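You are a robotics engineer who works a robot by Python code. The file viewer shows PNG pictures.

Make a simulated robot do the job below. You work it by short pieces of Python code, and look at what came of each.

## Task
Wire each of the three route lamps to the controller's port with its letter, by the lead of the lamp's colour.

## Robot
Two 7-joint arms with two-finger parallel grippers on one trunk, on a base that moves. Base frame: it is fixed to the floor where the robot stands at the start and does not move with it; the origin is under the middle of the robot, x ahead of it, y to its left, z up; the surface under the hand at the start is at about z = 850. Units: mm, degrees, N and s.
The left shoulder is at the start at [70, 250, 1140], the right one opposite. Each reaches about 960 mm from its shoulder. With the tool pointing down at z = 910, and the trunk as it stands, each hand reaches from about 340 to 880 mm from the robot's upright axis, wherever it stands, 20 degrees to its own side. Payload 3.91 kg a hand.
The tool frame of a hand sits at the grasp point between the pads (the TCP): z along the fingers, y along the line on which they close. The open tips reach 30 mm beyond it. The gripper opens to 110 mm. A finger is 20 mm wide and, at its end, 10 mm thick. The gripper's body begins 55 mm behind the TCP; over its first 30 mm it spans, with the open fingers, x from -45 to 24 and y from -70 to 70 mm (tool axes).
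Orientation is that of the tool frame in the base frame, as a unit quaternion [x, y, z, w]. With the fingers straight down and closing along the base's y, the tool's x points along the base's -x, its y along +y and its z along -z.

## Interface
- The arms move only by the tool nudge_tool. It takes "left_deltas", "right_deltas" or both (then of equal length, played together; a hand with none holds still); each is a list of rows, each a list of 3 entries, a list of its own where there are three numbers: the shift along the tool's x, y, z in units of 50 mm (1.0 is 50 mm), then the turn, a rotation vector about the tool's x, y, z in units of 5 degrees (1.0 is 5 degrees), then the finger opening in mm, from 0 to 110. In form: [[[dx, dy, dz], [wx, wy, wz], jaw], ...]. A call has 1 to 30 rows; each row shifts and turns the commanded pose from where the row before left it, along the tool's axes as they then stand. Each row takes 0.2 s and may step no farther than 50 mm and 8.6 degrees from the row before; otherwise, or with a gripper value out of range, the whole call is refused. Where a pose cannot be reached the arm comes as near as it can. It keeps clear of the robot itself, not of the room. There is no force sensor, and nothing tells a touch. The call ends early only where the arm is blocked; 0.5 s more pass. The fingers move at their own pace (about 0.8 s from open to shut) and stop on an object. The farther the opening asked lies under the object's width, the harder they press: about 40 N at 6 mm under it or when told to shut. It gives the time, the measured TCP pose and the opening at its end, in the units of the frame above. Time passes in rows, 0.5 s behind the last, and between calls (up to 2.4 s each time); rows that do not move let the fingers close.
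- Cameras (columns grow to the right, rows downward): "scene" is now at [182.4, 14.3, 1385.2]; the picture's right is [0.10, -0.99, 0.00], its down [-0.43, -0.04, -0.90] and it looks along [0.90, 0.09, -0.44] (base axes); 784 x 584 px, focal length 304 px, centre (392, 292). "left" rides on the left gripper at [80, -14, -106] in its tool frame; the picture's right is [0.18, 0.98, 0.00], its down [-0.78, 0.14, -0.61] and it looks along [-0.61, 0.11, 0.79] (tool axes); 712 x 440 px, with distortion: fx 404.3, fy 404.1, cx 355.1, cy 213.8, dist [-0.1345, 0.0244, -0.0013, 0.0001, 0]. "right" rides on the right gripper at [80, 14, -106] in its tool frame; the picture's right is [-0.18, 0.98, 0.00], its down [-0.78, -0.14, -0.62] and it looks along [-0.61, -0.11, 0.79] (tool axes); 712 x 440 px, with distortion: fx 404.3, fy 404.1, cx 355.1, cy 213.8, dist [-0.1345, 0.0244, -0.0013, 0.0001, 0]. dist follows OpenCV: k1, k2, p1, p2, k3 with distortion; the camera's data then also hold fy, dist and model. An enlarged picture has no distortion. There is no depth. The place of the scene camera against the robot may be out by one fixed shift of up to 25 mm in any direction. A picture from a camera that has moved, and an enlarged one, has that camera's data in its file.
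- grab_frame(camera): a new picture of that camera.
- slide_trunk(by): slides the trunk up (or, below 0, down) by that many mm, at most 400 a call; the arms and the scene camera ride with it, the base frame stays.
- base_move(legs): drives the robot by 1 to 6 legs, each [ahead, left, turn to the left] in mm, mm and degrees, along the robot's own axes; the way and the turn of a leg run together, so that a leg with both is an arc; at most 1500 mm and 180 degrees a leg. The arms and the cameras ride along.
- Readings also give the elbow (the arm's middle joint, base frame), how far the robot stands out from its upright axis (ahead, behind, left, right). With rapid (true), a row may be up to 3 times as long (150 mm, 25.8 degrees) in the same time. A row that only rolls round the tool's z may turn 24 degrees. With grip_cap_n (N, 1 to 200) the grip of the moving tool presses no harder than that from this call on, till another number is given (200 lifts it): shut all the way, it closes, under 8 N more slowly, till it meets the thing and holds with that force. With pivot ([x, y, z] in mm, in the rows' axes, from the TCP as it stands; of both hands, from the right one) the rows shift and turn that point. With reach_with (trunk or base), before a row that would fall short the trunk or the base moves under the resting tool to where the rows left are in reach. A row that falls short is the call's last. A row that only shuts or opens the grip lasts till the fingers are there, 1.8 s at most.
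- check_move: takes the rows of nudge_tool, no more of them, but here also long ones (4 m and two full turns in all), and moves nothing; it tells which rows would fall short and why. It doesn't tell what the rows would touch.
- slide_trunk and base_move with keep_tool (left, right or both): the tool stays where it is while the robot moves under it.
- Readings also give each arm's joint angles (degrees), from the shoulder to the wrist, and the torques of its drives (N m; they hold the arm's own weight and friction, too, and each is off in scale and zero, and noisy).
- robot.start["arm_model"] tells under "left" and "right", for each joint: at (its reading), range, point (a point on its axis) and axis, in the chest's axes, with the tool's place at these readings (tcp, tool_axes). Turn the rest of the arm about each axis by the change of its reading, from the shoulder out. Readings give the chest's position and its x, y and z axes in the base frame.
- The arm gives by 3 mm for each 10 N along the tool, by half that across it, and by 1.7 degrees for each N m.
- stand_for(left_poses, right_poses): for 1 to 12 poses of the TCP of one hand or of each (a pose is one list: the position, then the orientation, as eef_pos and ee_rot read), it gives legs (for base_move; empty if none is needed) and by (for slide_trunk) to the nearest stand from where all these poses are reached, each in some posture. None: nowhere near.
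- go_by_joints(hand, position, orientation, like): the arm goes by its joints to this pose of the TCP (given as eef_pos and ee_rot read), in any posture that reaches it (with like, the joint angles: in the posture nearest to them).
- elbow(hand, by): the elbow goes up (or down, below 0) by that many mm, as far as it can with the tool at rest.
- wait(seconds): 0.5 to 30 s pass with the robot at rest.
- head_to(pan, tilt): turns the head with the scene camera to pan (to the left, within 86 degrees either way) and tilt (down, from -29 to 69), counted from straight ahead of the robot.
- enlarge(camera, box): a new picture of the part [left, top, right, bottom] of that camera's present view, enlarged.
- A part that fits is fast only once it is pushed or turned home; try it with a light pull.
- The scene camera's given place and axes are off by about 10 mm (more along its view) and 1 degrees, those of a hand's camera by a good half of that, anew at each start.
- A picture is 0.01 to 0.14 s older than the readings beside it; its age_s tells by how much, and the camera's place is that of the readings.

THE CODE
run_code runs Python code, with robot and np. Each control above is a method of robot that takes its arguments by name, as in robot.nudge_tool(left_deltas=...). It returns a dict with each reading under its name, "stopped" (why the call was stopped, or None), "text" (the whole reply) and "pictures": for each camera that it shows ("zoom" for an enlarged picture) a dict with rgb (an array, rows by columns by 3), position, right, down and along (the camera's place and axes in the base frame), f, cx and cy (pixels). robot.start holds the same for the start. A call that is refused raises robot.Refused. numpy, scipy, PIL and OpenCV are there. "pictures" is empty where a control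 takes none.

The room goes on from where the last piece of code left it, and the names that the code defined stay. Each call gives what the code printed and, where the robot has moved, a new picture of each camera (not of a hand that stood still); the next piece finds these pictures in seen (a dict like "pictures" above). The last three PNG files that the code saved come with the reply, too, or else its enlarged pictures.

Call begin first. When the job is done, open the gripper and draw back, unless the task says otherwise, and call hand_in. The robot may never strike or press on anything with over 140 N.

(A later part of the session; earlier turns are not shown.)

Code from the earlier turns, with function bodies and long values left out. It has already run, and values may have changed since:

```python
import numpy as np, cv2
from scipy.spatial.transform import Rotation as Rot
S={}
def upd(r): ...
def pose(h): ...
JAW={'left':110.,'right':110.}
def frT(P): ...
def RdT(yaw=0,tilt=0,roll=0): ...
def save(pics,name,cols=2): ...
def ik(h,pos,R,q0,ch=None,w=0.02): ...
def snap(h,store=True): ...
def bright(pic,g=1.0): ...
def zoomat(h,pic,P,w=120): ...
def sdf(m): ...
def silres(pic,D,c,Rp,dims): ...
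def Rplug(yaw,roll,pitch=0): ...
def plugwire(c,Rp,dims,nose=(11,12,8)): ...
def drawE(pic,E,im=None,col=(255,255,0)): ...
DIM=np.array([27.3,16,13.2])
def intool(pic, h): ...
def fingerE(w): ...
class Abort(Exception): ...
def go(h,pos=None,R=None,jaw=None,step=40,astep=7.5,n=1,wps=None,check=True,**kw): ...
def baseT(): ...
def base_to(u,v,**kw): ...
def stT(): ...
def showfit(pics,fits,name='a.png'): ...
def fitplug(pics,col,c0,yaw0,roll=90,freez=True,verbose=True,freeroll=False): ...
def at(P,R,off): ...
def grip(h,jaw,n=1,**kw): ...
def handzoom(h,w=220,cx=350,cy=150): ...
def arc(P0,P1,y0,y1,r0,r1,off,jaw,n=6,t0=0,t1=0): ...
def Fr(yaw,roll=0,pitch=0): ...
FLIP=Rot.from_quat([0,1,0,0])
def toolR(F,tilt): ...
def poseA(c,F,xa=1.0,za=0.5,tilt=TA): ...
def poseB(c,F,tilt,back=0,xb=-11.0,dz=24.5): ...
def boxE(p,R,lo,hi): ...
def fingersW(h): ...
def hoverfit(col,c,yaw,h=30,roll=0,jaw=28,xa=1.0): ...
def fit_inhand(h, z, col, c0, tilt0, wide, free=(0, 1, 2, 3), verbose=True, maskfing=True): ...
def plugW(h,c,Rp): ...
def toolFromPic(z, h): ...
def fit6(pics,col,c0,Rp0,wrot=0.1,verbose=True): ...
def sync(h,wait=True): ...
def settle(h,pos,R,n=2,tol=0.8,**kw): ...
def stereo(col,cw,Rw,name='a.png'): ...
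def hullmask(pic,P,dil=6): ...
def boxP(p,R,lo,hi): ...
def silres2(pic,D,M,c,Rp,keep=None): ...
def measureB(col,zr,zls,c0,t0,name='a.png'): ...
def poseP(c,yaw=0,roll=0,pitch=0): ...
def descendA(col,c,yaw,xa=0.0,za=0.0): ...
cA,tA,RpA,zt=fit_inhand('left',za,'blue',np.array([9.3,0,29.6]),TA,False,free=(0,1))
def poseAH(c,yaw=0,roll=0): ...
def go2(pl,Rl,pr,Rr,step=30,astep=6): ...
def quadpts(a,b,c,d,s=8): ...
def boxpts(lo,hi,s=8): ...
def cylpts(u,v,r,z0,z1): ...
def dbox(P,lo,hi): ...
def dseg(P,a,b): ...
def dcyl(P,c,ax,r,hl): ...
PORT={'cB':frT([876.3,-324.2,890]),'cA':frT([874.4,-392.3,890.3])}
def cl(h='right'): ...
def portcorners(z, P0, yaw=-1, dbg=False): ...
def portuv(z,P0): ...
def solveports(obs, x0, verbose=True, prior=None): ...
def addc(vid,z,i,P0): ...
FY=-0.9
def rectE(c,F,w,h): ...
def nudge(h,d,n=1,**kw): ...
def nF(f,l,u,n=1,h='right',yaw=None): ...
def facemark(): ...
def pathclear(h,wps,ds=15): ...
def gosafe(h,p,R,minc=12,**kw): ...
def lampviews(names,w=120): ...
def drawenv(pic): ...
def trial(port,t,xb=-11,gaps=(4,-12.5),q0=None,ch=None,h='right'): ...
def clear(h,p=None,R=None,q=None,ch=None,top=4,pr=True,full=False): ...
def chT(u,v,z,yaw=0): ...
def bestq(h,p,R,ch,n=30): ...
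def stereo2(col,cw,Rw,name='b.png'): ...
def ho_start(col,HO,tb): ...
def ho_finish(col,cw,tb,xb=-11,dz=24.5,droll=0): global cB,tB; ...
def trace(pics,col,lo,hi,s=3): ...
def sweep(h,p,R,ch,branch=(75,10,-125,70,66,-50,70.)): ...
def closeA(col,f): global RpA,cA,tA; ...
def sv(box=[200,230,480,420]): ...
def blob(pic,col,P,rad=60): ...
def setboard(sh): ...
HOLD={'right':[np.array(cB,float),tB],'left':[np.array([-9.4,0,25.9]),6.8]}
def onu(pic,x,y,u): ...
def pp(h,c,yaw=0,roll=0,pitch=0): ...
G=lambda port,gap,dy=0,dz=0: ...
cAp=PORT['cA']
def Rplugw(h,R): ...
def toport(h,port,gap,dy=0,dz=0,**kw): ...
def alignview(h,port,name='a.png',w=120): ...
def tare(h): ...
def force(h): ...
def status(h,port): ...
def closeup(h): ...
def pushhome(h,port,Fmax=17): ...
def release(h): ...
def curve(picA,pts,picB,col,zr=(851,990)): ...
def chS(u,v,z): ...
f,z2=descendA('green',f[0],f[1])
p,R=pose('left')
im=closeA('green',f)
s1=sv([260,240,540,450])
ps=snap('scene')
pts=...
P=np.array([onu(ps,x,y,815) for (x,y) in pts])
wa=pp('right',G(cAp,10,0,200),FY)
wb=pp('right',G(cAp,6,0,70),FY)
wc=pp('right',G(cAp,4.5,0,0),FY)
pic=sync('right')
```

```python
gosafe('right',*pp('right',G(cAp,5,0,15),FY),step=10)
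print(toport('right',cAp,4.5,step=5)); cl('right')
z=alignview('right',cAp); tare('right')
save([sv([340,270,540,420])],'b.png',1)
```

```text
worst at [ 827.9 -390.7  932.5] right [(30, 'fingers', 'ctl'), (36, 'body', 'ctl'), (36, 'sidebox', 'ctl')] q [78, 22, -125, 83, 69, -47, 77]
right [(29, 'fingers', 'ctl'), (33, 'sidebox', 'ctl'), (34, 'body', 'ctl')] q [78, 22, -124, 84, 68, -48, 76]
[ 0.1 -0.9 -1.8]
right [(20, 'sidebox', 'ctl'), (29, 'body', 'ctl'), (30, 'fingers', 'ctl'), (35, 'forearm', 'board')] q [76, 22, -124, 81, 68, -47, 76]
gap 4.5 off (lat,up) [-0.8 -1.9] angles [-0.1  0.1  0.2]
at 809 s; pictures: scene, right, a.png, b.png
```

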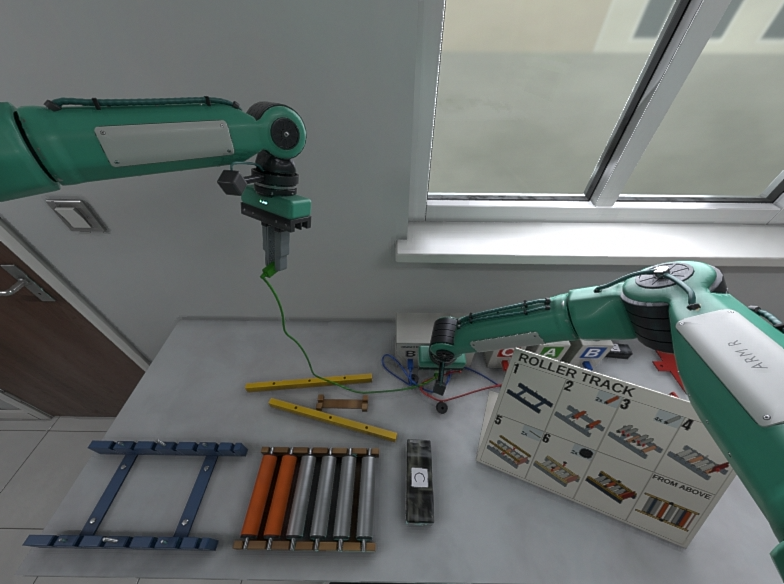

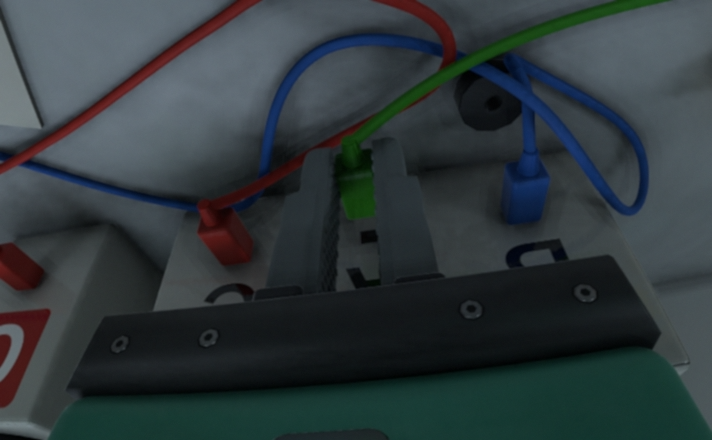

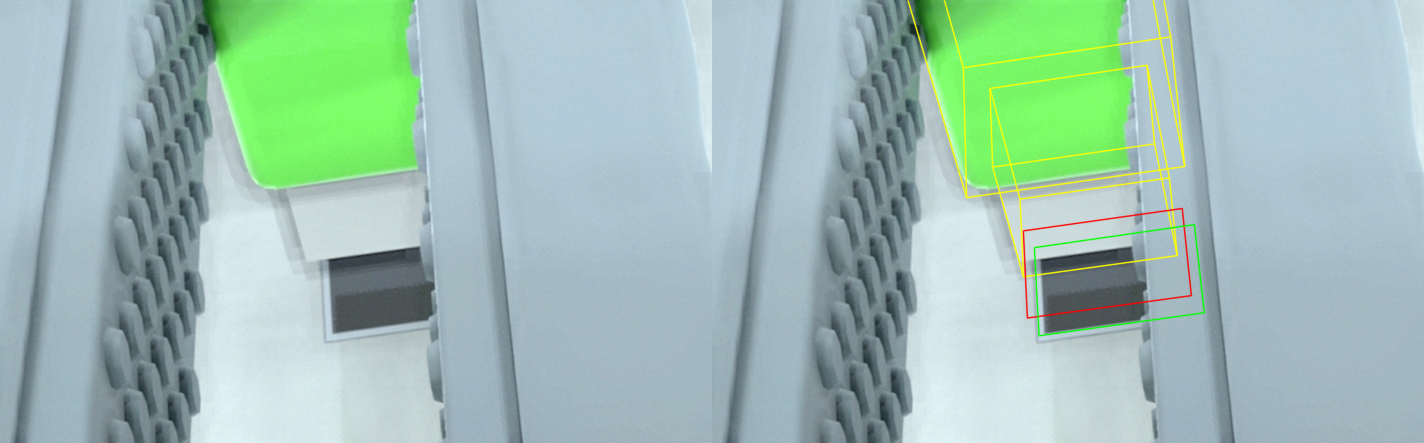

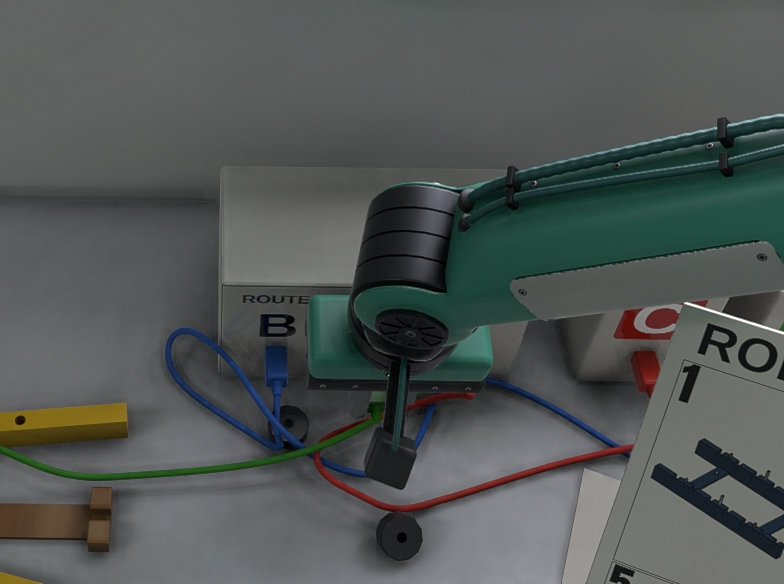

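```python
nF(1.5,1.1,2.5); z=alignview('right',cAp); tare('right')
```

```text
gap 3.6 off (lat,up) [1.  0.1] angles [-0.1  0.   0.1]
at 810 s; pictures: scene, a.png
```

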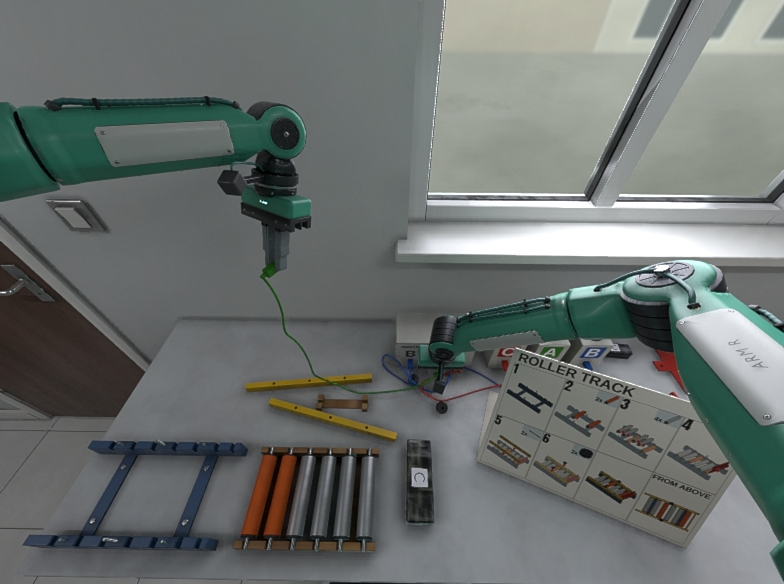

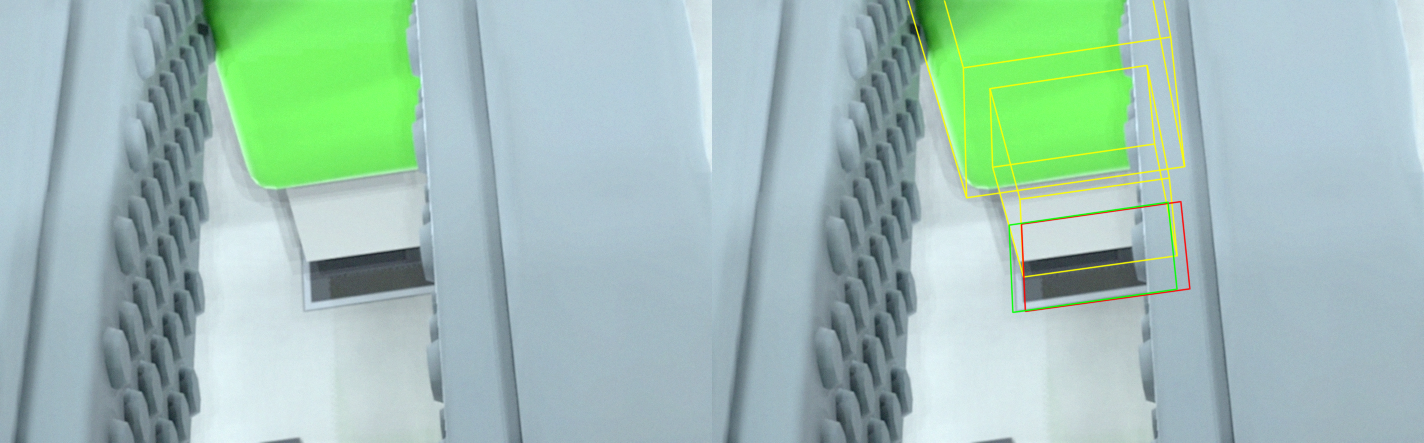

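```python
nF(3.5,-0.3,0,n=2); status('right',cAp); i1=closeup('right')
nF(3.0,0,0,n=2); d,F=status('right',cAp); i2=closeup('right')
save([i1,i2],'b.png')
if d>1.8 and F<5: pushhome('right',cAp)
cl('right')
```

```text
depth 1.2 lat,up [0.2 0.5] ang [-0.2  0.1  0.2] F -0.1 w 14.7
depth 4.5 lat,up [-0.6  0.4] ang [-0.1  0.3  0.1] F 1.1 w 14.7
depth 5.4 lat,up [1.1 0.7] ang [-0.3  0.4  0.2] F 3.3 w 14.7
depth 8.2 lat,up [0.9 0.9] ang [-0.1  0.3  0.1] F 4.2 w 14.7
depth 10.2 lat,up [ 1.1 -0.1] ang [-0.1  0.5  0.3] F 7.7 w 14.7
depth 12.0 lat,up [0.7 0.7] ang [-0.1  0.6  0.2] F 7.8 w 14.7
depth 13.7 lat,up [ 1.7 -0.3] ang [0.  0.7 0.1] F 10.9 w 14.7
depth 14.3 lat,up [ 1.6 -0.3] ang [-0.1  1.   0.1] F 16.6 w 14.7
depth 14.0 lat,up [2.  1.2] ang [-0.   1.3  0.1] F 21.1 w 14.7
pull
depth 14.4 lat,up [ 1.8 -0.1] ang [-0.1 -0.2  0.2] F -0.8 w 14.7
depth 14.2 lat,up [1.6 0.3] ang [-0.2 -0.6  0.3] F -4.7 w 14.7
reseat
depth 13.7 lat,up [1.2 0.6] ang [-0.2  0.7  0.2] F 12.5 w 14.7
depth 14.6 lat,up [ 1.7 -0.8] ang [-0.1  0.   0.2] F 3.3 w 14.7
right [(10, 'fingers', 'ctl'), (11, 'body', 'ctl'), (17, 'sidebox', 'ctl'), (39, 'forearm', 'board')] q [75, 21, -123, 77, 71, -47, 72]
at 827 s; pictures: scene, right, b.png, a.png
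```

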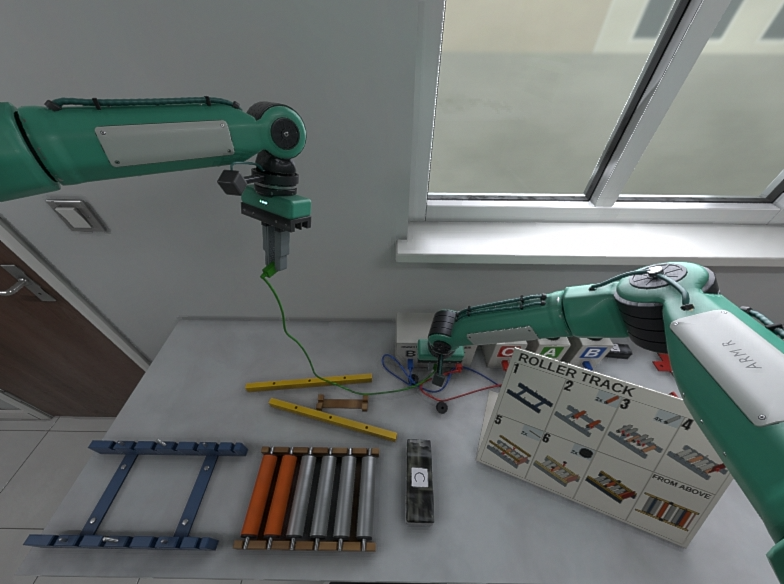

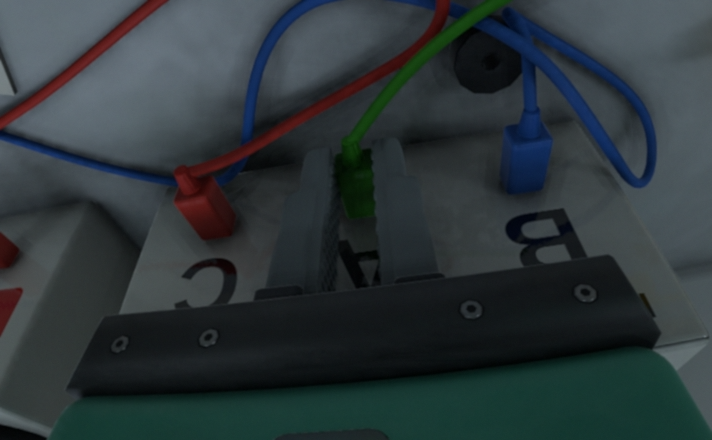

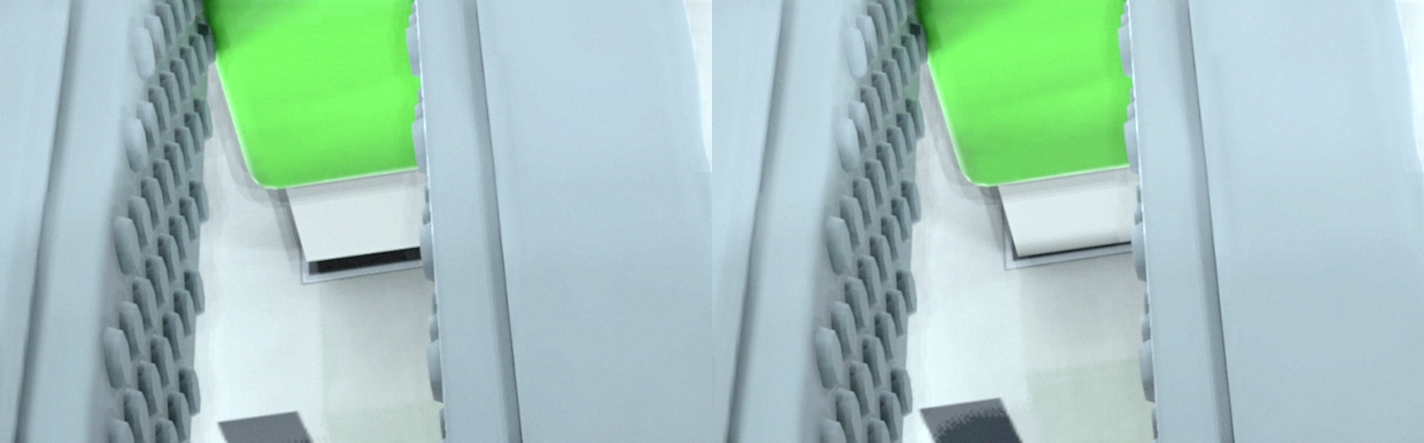

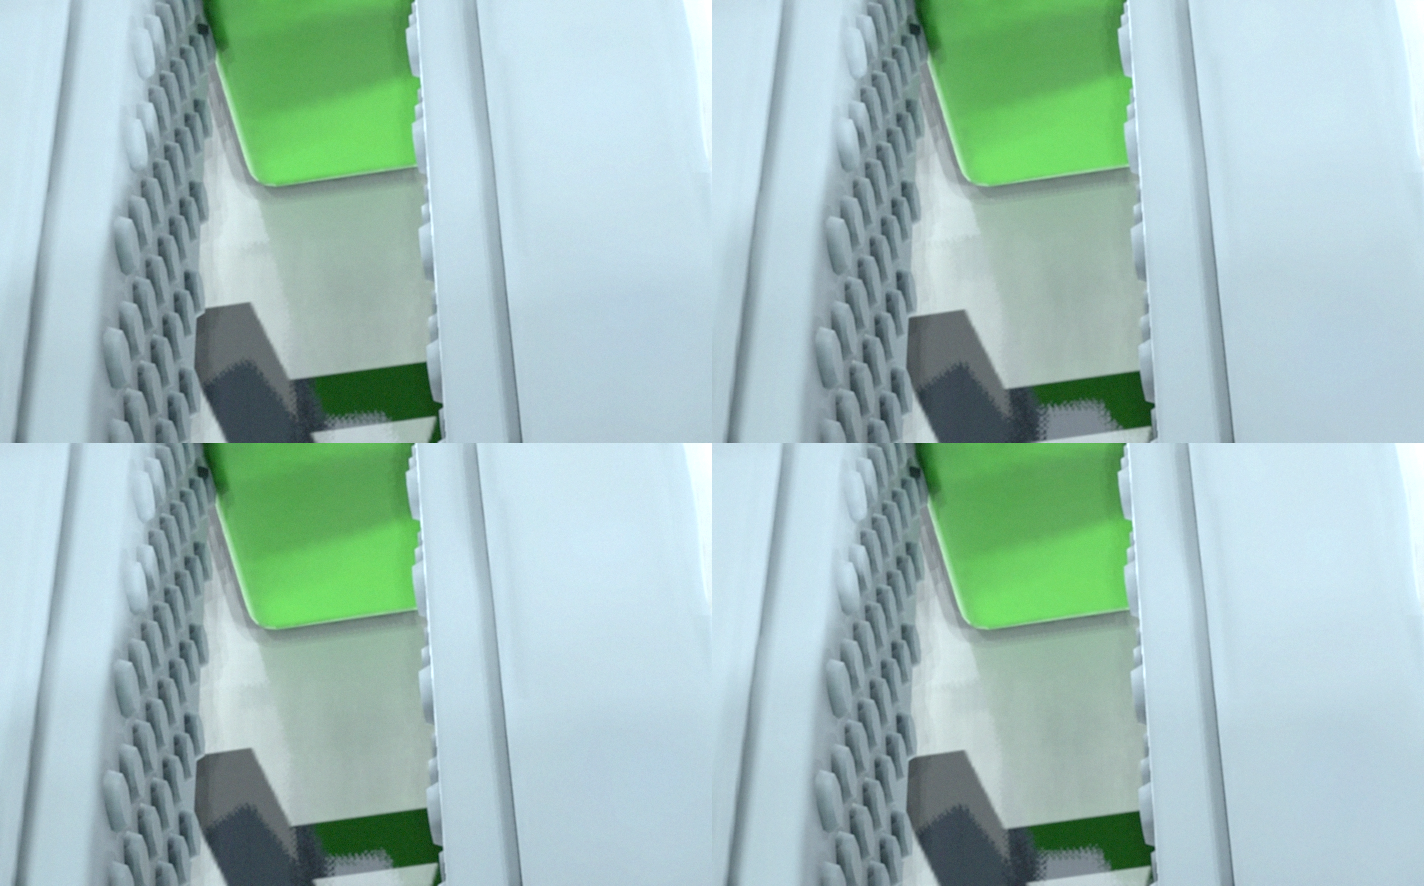

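```python
release('right')
w0=pp('right',G(cAp,-11,1,30),FY); w1=pp('right',G(cAp,4,0,80),FY); w2=pp('right',G(cAp,15,0,300),FY)
pathclear('right',[w0]); go('right',*w0,step=6)
i0=bright(sync('right'),.7)
gosafe('right',*w1,step=12); i1=bright(sync('right'),.7)
gosafe('right',*w2,step=25)
save([i0,i1],'a.png'); save([sv([340,300,540,450])],'b.png',1)
qL=np.array(S['left_joint angles']); qR=np.array(S['right_joint angles'])
for zc in(1450,1550):
  ch=chS(232,-262,zc)
  for ho in[(840,-200,1250),(840,-230,1300)]:
    H=frT(ho)
    p,R=poseAH(H,0,-45); q,e=ik('left',p,R,qL,ch); print(zc,ho,round(e,1),end=' '); clear('left',p,R,q,ch,top=2)
    p,R=poseB(H,Fr(0,45),12); q,e=ik('right',p,R,qR,ch); print('   ',round(e,1),end=' '); clear('right',p,R,q,ch,top=2)
ch=chS(235,-440,1500)
for t in(10,12,14): trial(PORT['lA'],t,ch=ch,q0=np.array([70,33,-122,79,68,-42,64.]))
```

```text
worst at [ 843.9 -389.9  947.5] right [(14, 'fingers', 'ctl'), (37, 'body', 'ctl'), (48, 'sidebox', 'ctl')] q [78, 22, -122, 81, 71, -49, 73]
worst at [ 839.6 -391.   963.1] right [(18, 'fingers', 'ctl'), (53, 'body', 'ctl'), (64, 'sidebox', 'ctl')] q [80, 23, -123, 84, 71, -50, 74]
right [(30, 'fingers', 'ctl'), (69, 'body', 'board'), (90, 'body', 'ctl')] q [84, 25, -122, 91, 71, -53, 77]
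worst at [ 827.6 -390.4 1012. ] right [(33, 'fingers', 'ctl'), (69, 'body', 'board'), (103, 'forearm', 'board')] q [85, 25, -122, 91, 72, -54, 76]
right [(140, 'fingers', 'board'), (165, 'body', 'board'), (168, 'fingers', 'sill')] q [104, 33, -115, 107, 87, -68, 74]
1450 (840, -200, 1250) 0.0 left [(81, 'wrist', 'wall'), (106, 'flange', 'wall')] q [84, 33, -90, 78, 134, -75, 28]
    0.0 right [(175, 'fingers', 'sill'), (177, 'body', 'sill')] q [91, 30, -99, 103, 89, -35, 79]
1450 (840, -230, 1300) 0.0 left [(80, 'wrist', 'wall'), (106, 'flange', 'wall')] q [88, 30, -88, 78, 135, -75, 33]
    0.0 right [(186, 'fingers', 'sill'), (200, 'sidebox', 'wall')] q [95, 34, -97, 105, 96, -39, 75]
1550 (840, -200, 1250) 0.0 left [(83, 'wrist', 'wall'), (106, 'flange', 'wall')] q [76, 31, -91, 73, 130, -71, 21]
    0.0 right [(175, 'fingers', 'sill'), (177, 'body', 'sill')] q [82, 28, -103, 99, 80, -29, 78]
1550 (840, -230, 1300) 0.0 left [(82, 'wrist', 'wall'), (106, 'flange', 'wall')] q [80, 29, -90, 75, 131, -71, 27]
    0.0 right [(186, 'fingers', 'sill'), (200, 'sidebox', 'wall')] q [87, 33, -102, 103, 87, -31, 75]
t 10 gap 4 e 0.0 right [(21, 'sidebox', 'lampA'), (31, 'fingers', 'lampA'), (31, 'body', 'lampA'), (31, 'body', 'lampB')] q [69, 34, -122, 77, 65, -39, 64]
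t 10 gap -12.5 e 0.0 right [(12, 'sidebox', 'lampA'), (14, 'fingers', 'lampA'), (15, 'body', 'lampA'), (15, 'body', 'lampB')] q [69, 33, -122, 74, 69, -39, 61]
t 12 gap 4 e 0.0 right [(24, 'sidebox', 'lampA'), (30, 'fingers', 'lampA'), (34, 'body', 'lampA'), (34, 'body', 'lampB')] q [69, 34, -122, 79, 61, -39, 68]
t 12 gap -12.5 e 0.0 right [(14, 'fingers', 'lampA'), (15, 'sidebox', 'lampA'), (18, 'body', 'lampA'), (18, 'body', 'lampB')] q [69, 33, -122, 75, 64, -38, 64]
t 14 gap 4 e 0.0 right [(27, 'sidebox', 'lampA'), (29, 'wrist', 'board'), (30, 'fingers', 'lampA'), (33, 'forearm', 'board')] q [68, 35, -121, 80, 56, -39, 71]
t 14 gap -12.5 e 0.0 right [(14, 'fingers', 'lampA'), (19, 'sidebox', 'lampA'), (21, 'body', 'lampA'), (21, 'body', 'lampB')] q [68, 34, -122, 77, 60, -38, 68]
at 834 s; pictures: scene, right, a.png, b.png
```

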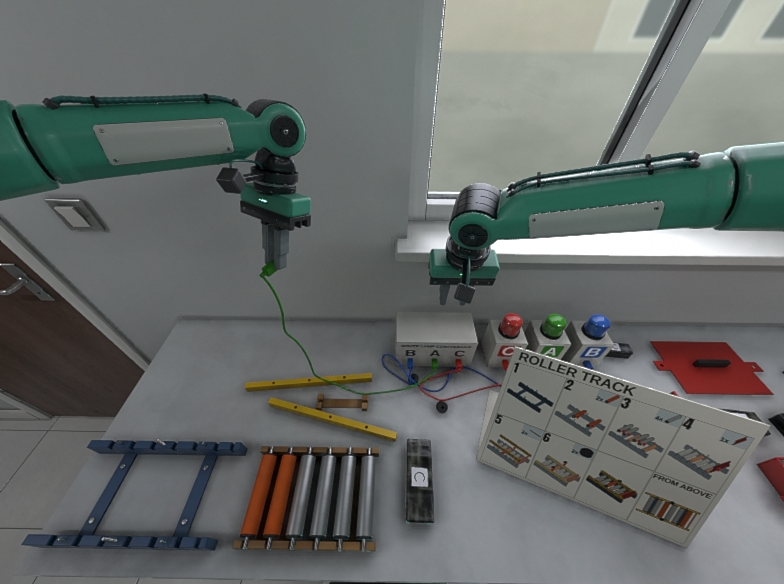

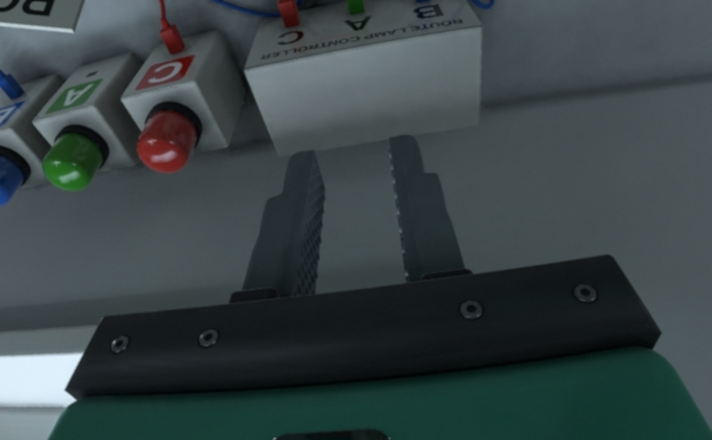

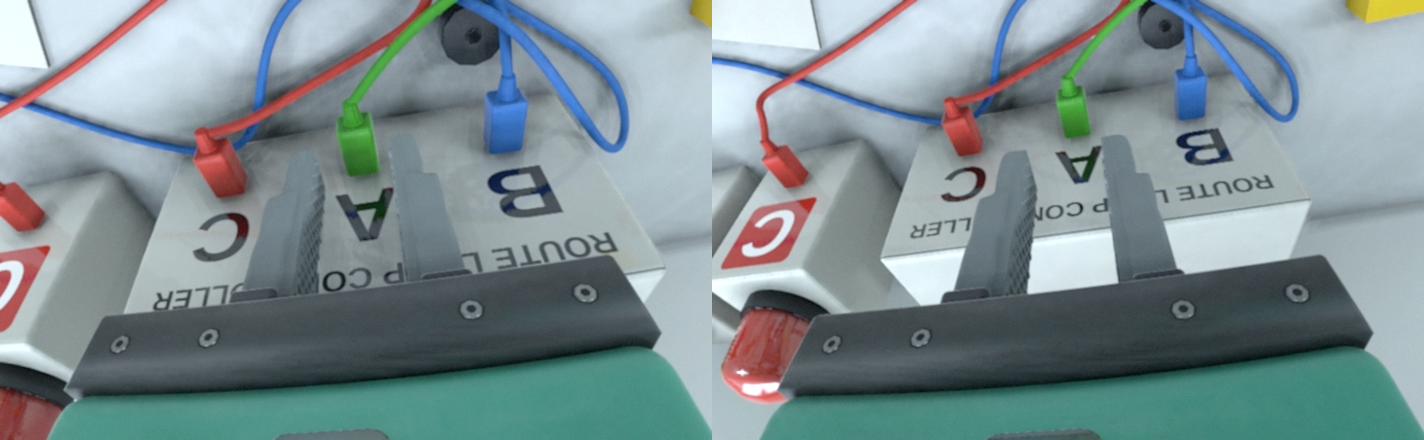

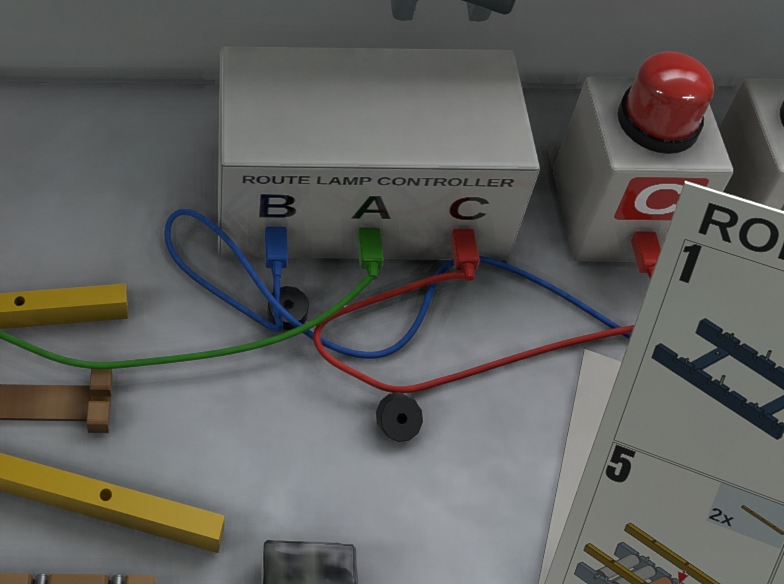

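```python
go2(*poseAH(frT([840,-200,1280]),-10,0),frT([800,-440,1300]),RdT(0,12,20),step=20,astep=5)
upd(robot.slide_trunk(by=55))
HO=frT([840,-230,1330])
cw,Rw,dr=ho_start('green',HO,12)
stT()
```

```text
stereo d [ 0.9 -1.1 -1. ] rot [-4.  -1.1  1.9] in right [-11.    0.7  46.5] in left [10.  -0.  30.1]
left [ 859.5 -214.3 1347.8] yaw,tilt,roll [ -0.4 -19.8 -45.1] w 12.7 q [84.7, 30.7, -85.6, 78.9, 131.4, -74.9, 33.2] elbow [ 661.5  173.8 1473.8]
right [ 820.3 -260.8 1360.4] yaw,tilt,roll [ 0.1 11.9 44.8] w 31.4 q [97.9, 36.1, -101.7, 107.8, 97.8, -35.3, 72.9] elbow [ 635.6 -728.4 1548.6]
base (array([ 232.4, -262.6]), 9.6) chest z 1505.9 clock 847.9
at 848 s; pictures: scene, right, left, b.png
```

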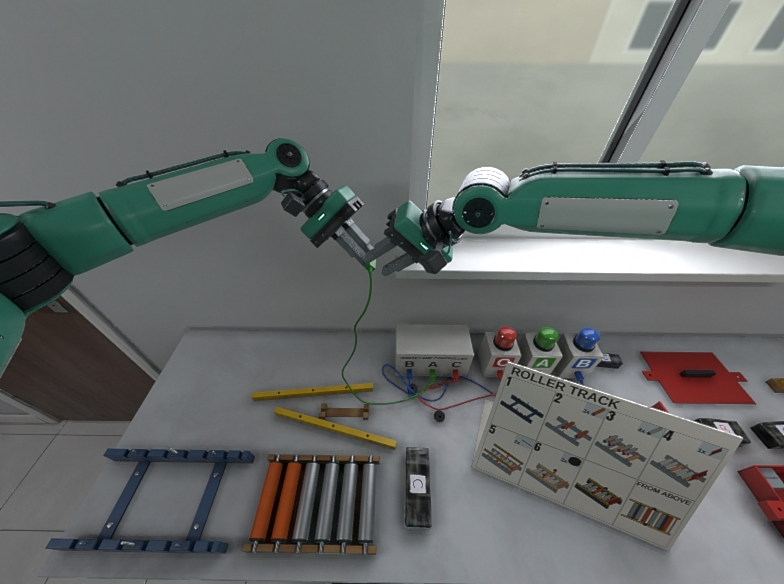

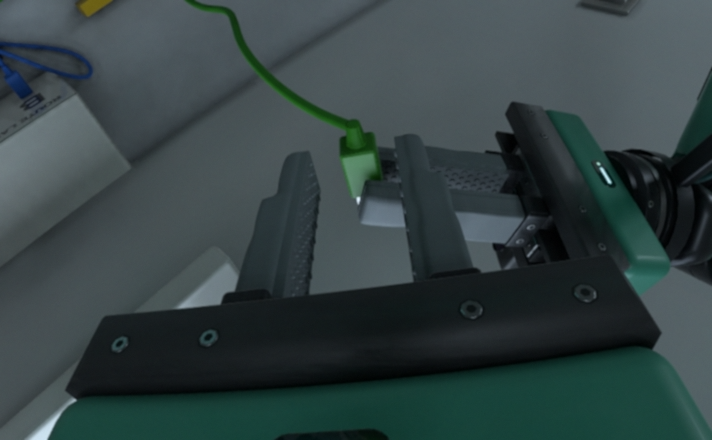

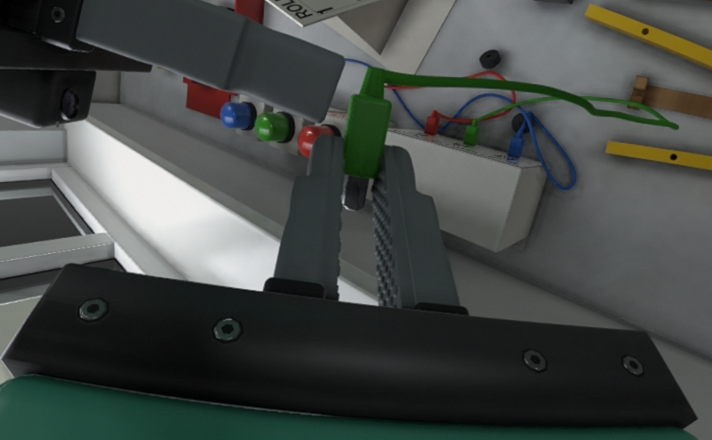

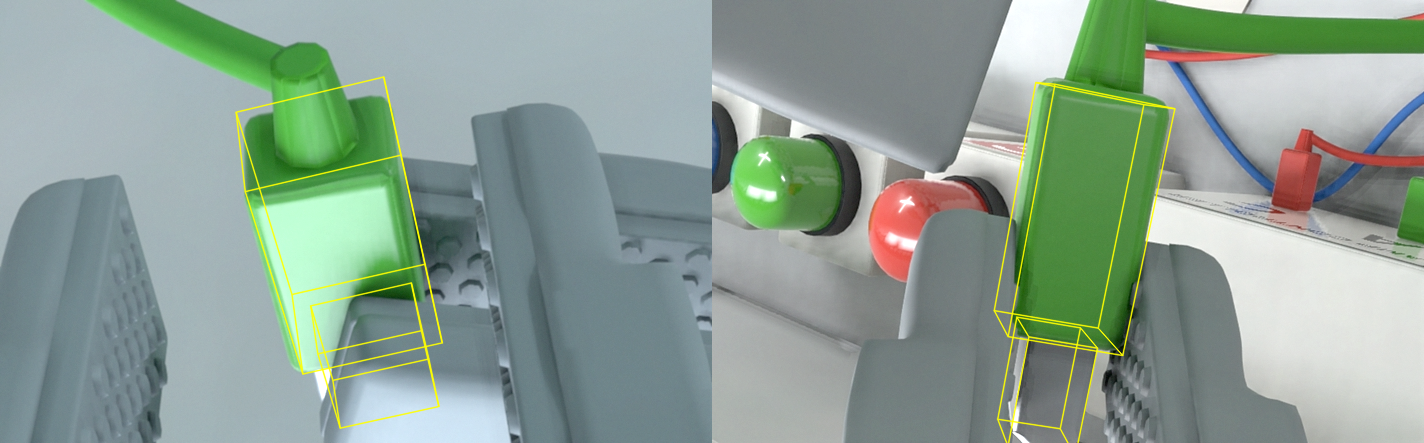

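```python
p,R=pose('right'); JAW['right']=30
nudge('right',R.apply([-1.6,0.8,17.0]),n=4); upd(robot.wait(seconds=.5))
sync('left'); cw,Rw=plugW('left',cA+np.array([-1,0,1.2]),RpA)
z0=handzoom('right',170,355,195); z1=handzoom('left',220,360,140)
Rt12=(Rot.from_euler('y',-12,degrees=True)*FLIP).inv().as_matrix()
save([drawE(intool(z0,'right'),plugwire(np.array([-10.5,-.4,26.8]),Rt12,DIM,(13,12,8)),np.ascontiguousarray(bright(z0,.7))),bright(z1,.7)],'b.png')
```

```text
at 850 s; pictures: scene, right, b.png
```

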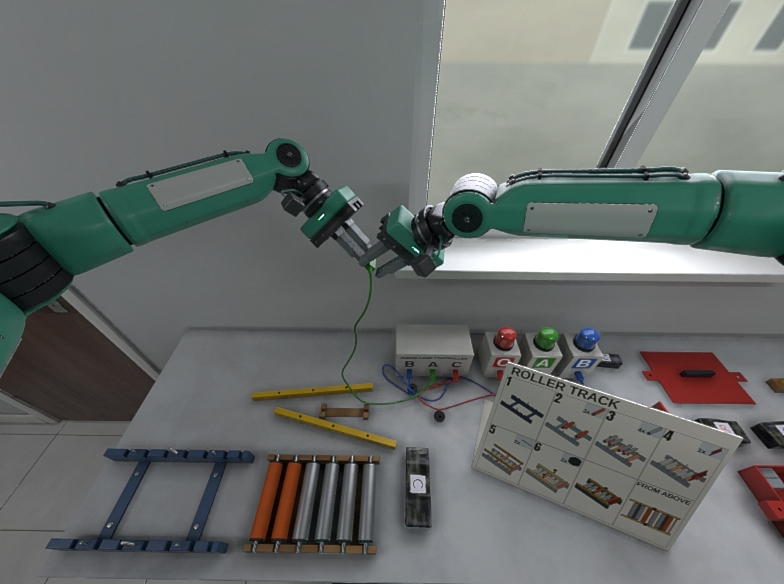

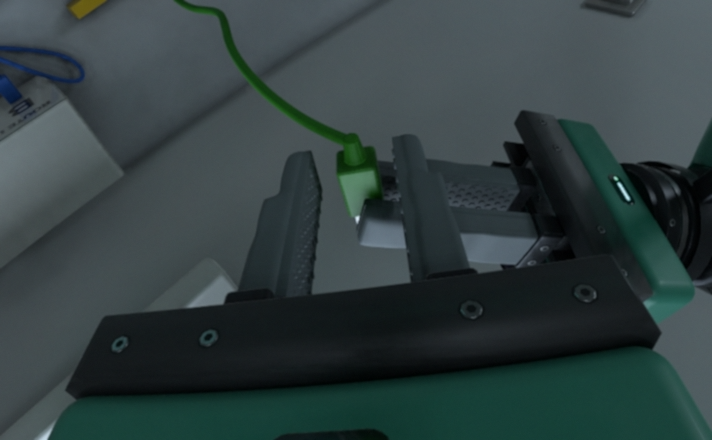

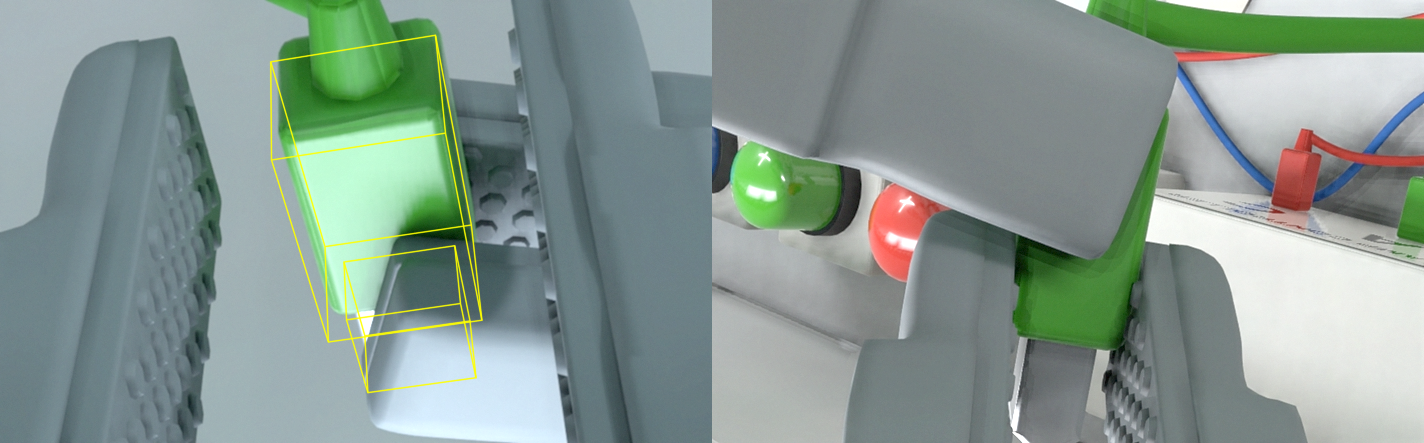

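```python
p,R=pose('right'); nudge('right',R.apply([1.2,0.3,2.0])); upd(robot.wait(seconds=.5))
z0=handzoom('right',170,355,195); z1=handzoom('left',220,360,140)
save([bright(z0,.7),bright(z1,.7)],'b.png')
w=grip('right',0,3,grip_cap_n=15); print('right width',w)
if not 14<w<17.5: raise Abort('odd width')
grip('left',30,2); print(grip('right',0,3,grip_cap_n=200))
sync('left'); p,R=pose('left'); go('left',p+R.apply([-4,0,-25]),R,step=10)
c0=np.array([-10.2,-.4,26.8]); zls=[]
for d in([8,0,-3],[0,0,8]):
    p,R=pose('left'); go('left',p+R.apply(d),R,jaw=50)
    pl_=sync('left'); sync('right',False); pr,Rr=pose('right')
    zls.append(zoomat('left',pl_,pr+Rr.apply(c0+[-5,0,1]),170))
zr=handzoom('right',170,355,195)
cB,tB=measureB('green',zr,zls,c0,12); HOLD['right']=[np.array(cB,float),tB]
```

```text
right width 15.1
14.8
plug in right [-9.4 -0.4 25.3] tilt 11.4 med 0.24
at 859 s; pictures: scene, right, left, b.png, a.png
```

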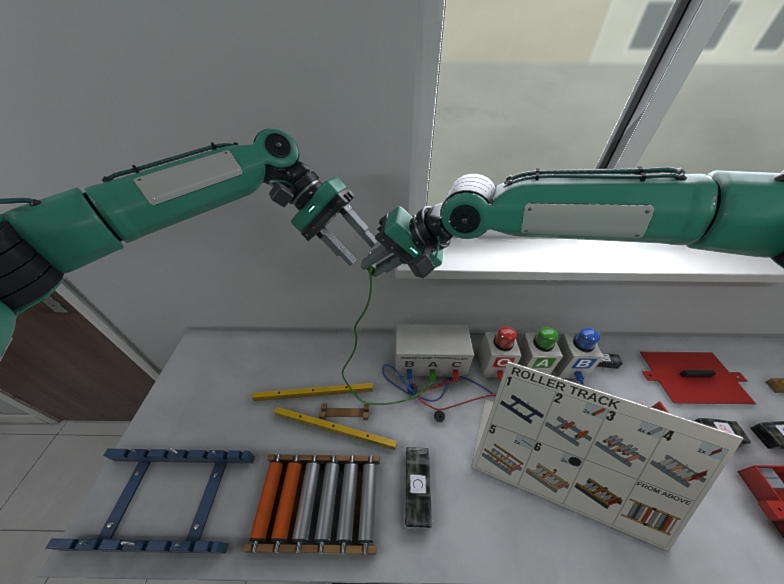

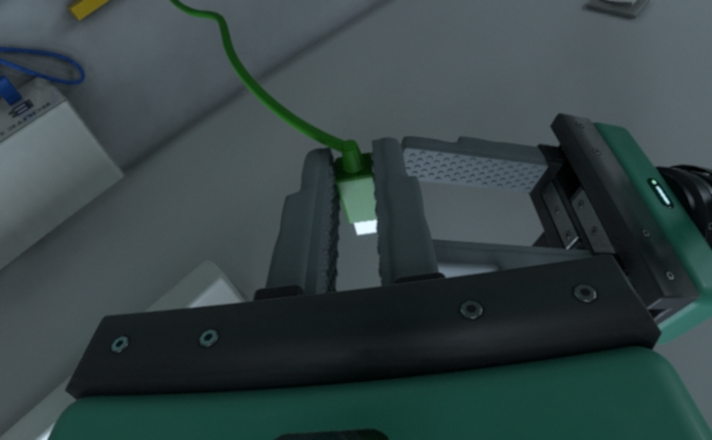

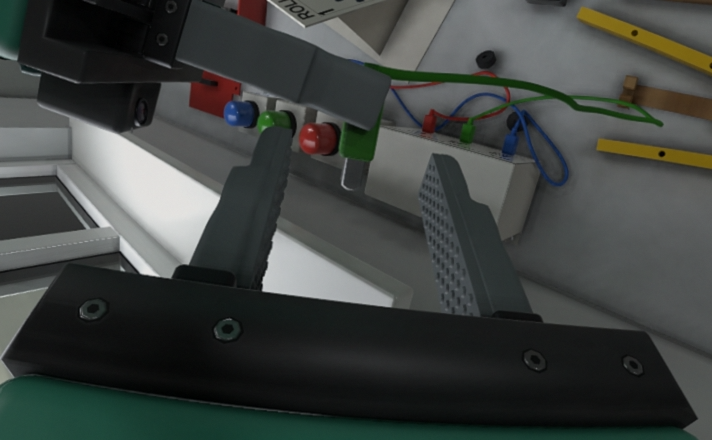

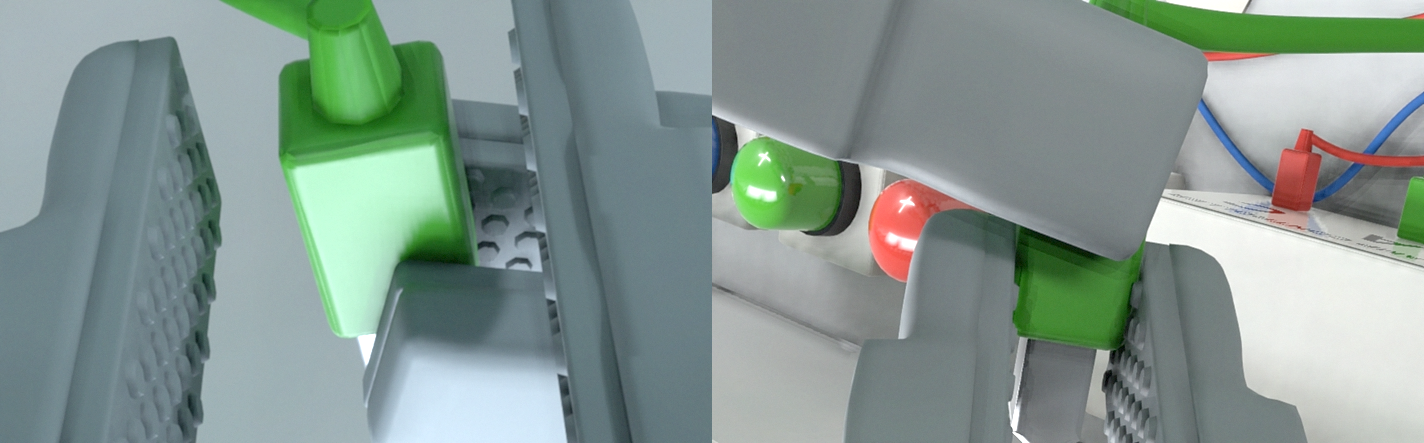

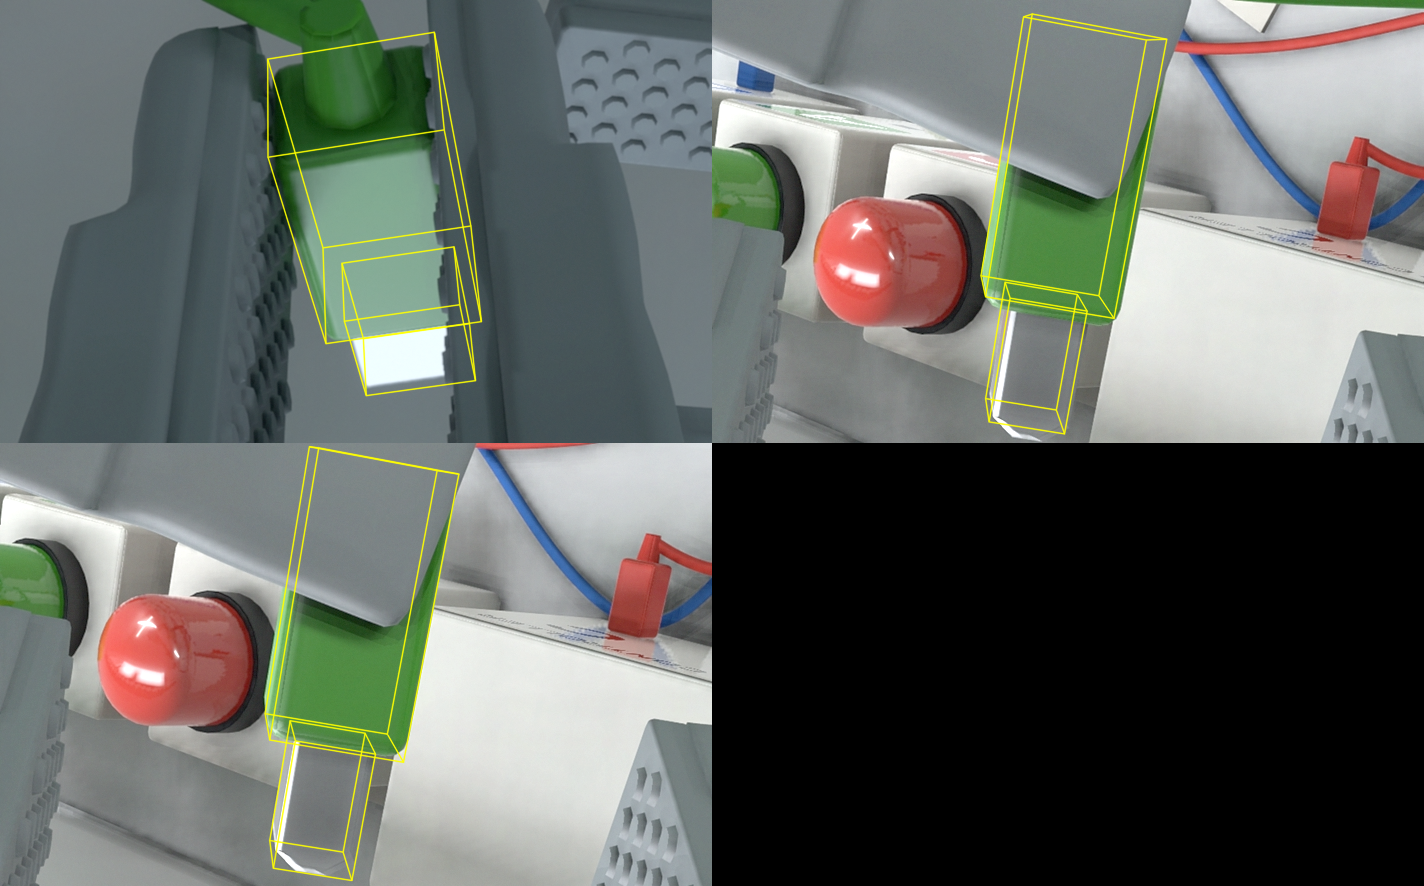

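```python
p,R=pose('left'); go('left',p+R.apply([0,0,-70]),R,step=20)
go2(frT([760,20,1350]),RdT(0,0),*pp('right',frT([870,-330,1400]),0),step=15,astep=4)
s1=sv([320,240,600,450])
go('right',*pp('right',frT([880,-400,1410]),0),step=12)
s2=sv([320,240,600,450])
save([s1,s2],'a.png'); stT(); cl('right')
```

```text
left [ 759.6   20.5 1350.6] yaw,tilt,roll [0.1 0.  0.1] w 49.6 q [103.3, 57.3, -100.5, 114.2, 96.4, -87.7, 56.7] elbow [ 535.   316.  1553.9]
right [ 865.5 -401.4 1432.3] yaw,tilt,roll [ 0.1 11.6  0. ] w 14.8 q [117.3, 31.9, -110.4, 96.5, 102.0, -76.8, 60.4] elbow [ 613.4 -709.6 1658.1]
base (array([ 232.4, -262.6]), 9.6) chest z 1505.7 clock 867.3
right [(158, 'sidebox', 'wall'), (174, 'fingers', 'wall'), (175, 'wrist', 'wall'), (176, 'flange', 'wall')] q [117, 32, -110, 96, 102, -77, 60]
at 867 s; pictures: scene, right, left, a.png
```

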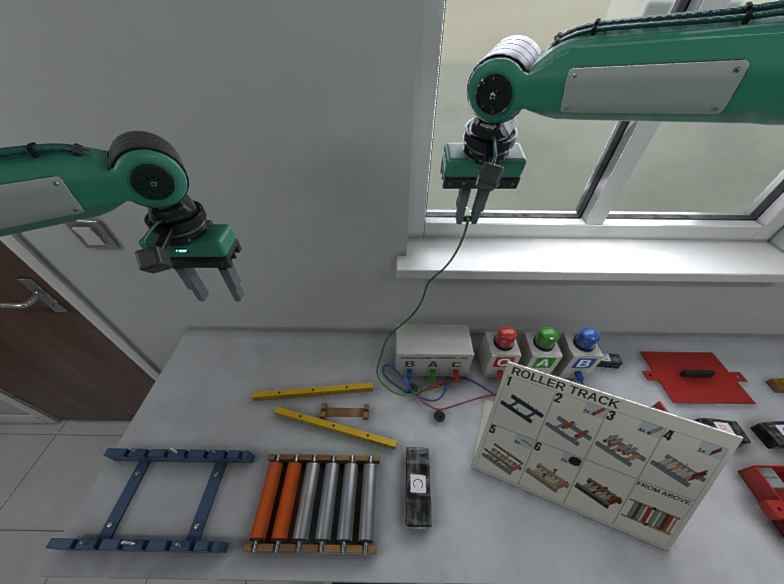

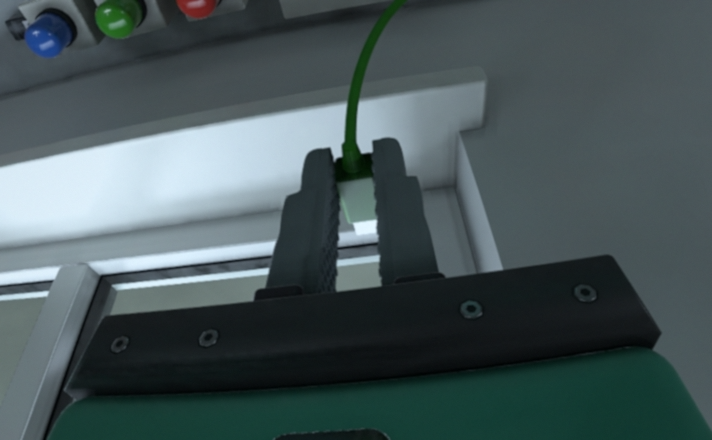

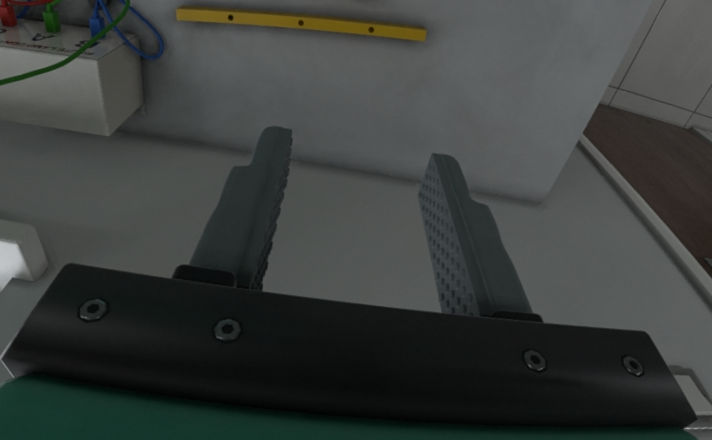

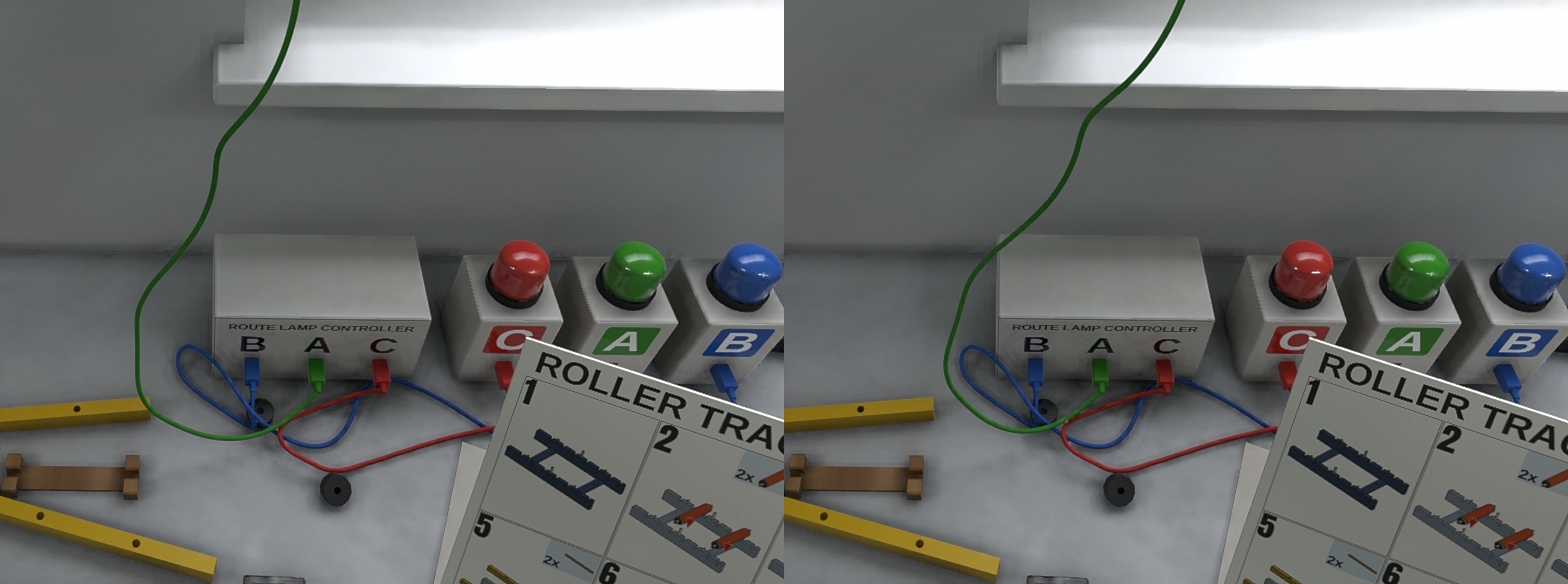

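```python
go('right',*pp('right',frT([860,-400,1385]),0),step=12)
base_to(235,-440); s1=sv([300,220,580,430])
lA=PORT['lA']
go('right',*pp('right',G(lA,10,0,400),FY),step=12)
s2=sv([300,220,580,430]); save([s1,s2],'a.png'); stT(); cl('right')
wa=pp('right',G(lA,10,-10,200),FY); wb=pp('right',G(lA,8,-10,70),FY); wc=pp('right',G(lA,4.5,0,0),FY)
print(pathclear('right',[wa,wb]),pathclear('right',[wa,wb,wc]))
```

```text
base (array([ 240.7, -437.8]), 9.8)
ERR right [-1.1  4.   0.9] 0.1
left [ 763.3 -159.9 1349.9] yaw,tilt,roll [0.1 0.  0.2] w 49.6 q [103.1, 57.2, -100.6, 114.2, 96.3, -87.5, 56.7] elbow [ 538.   137.5 1557.7]
right [ 818.3 -701.1 1315. ] yaw,tilt,roll [-0.8 11.5 -0. ] w 14.8 q [112.4, 50.1, -119.5, 110.8, 88.9, -67.8, 59.6] elbow [ 556.7 -985.6 1600.8]
base (array([ 240.8, -437.6]), 9.8) chest z 1506.2 clock 874.3
right [(191, 'fingers', 'sill'), (199, 'fingers', 'board'), (205, 'sidebox', 'wall'), (221, 'fingers', 'wall')] q [112, 50, -120, 111, 89, -68, 60]
worst at [ 820.  -715.3 1016.6] right [(0, 'cam', 'board'), (25, 'camarm', 'board'), (38, 'fingers', 'lampA')] q [82, 40, -127, 92, 66, -43, 68]
worst at [ 820.  -715.3 1016.6] right [(0, 'cam', 'board'), (25, 'camarm', 'board'), (38, 'fingers', 'lampA')] q [82, 40, -127, 92, 66, -43, 68]
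-0.4619695048757819 -0.4619695048757819
at 874 s; pictures: scene, right, left, a.png
```

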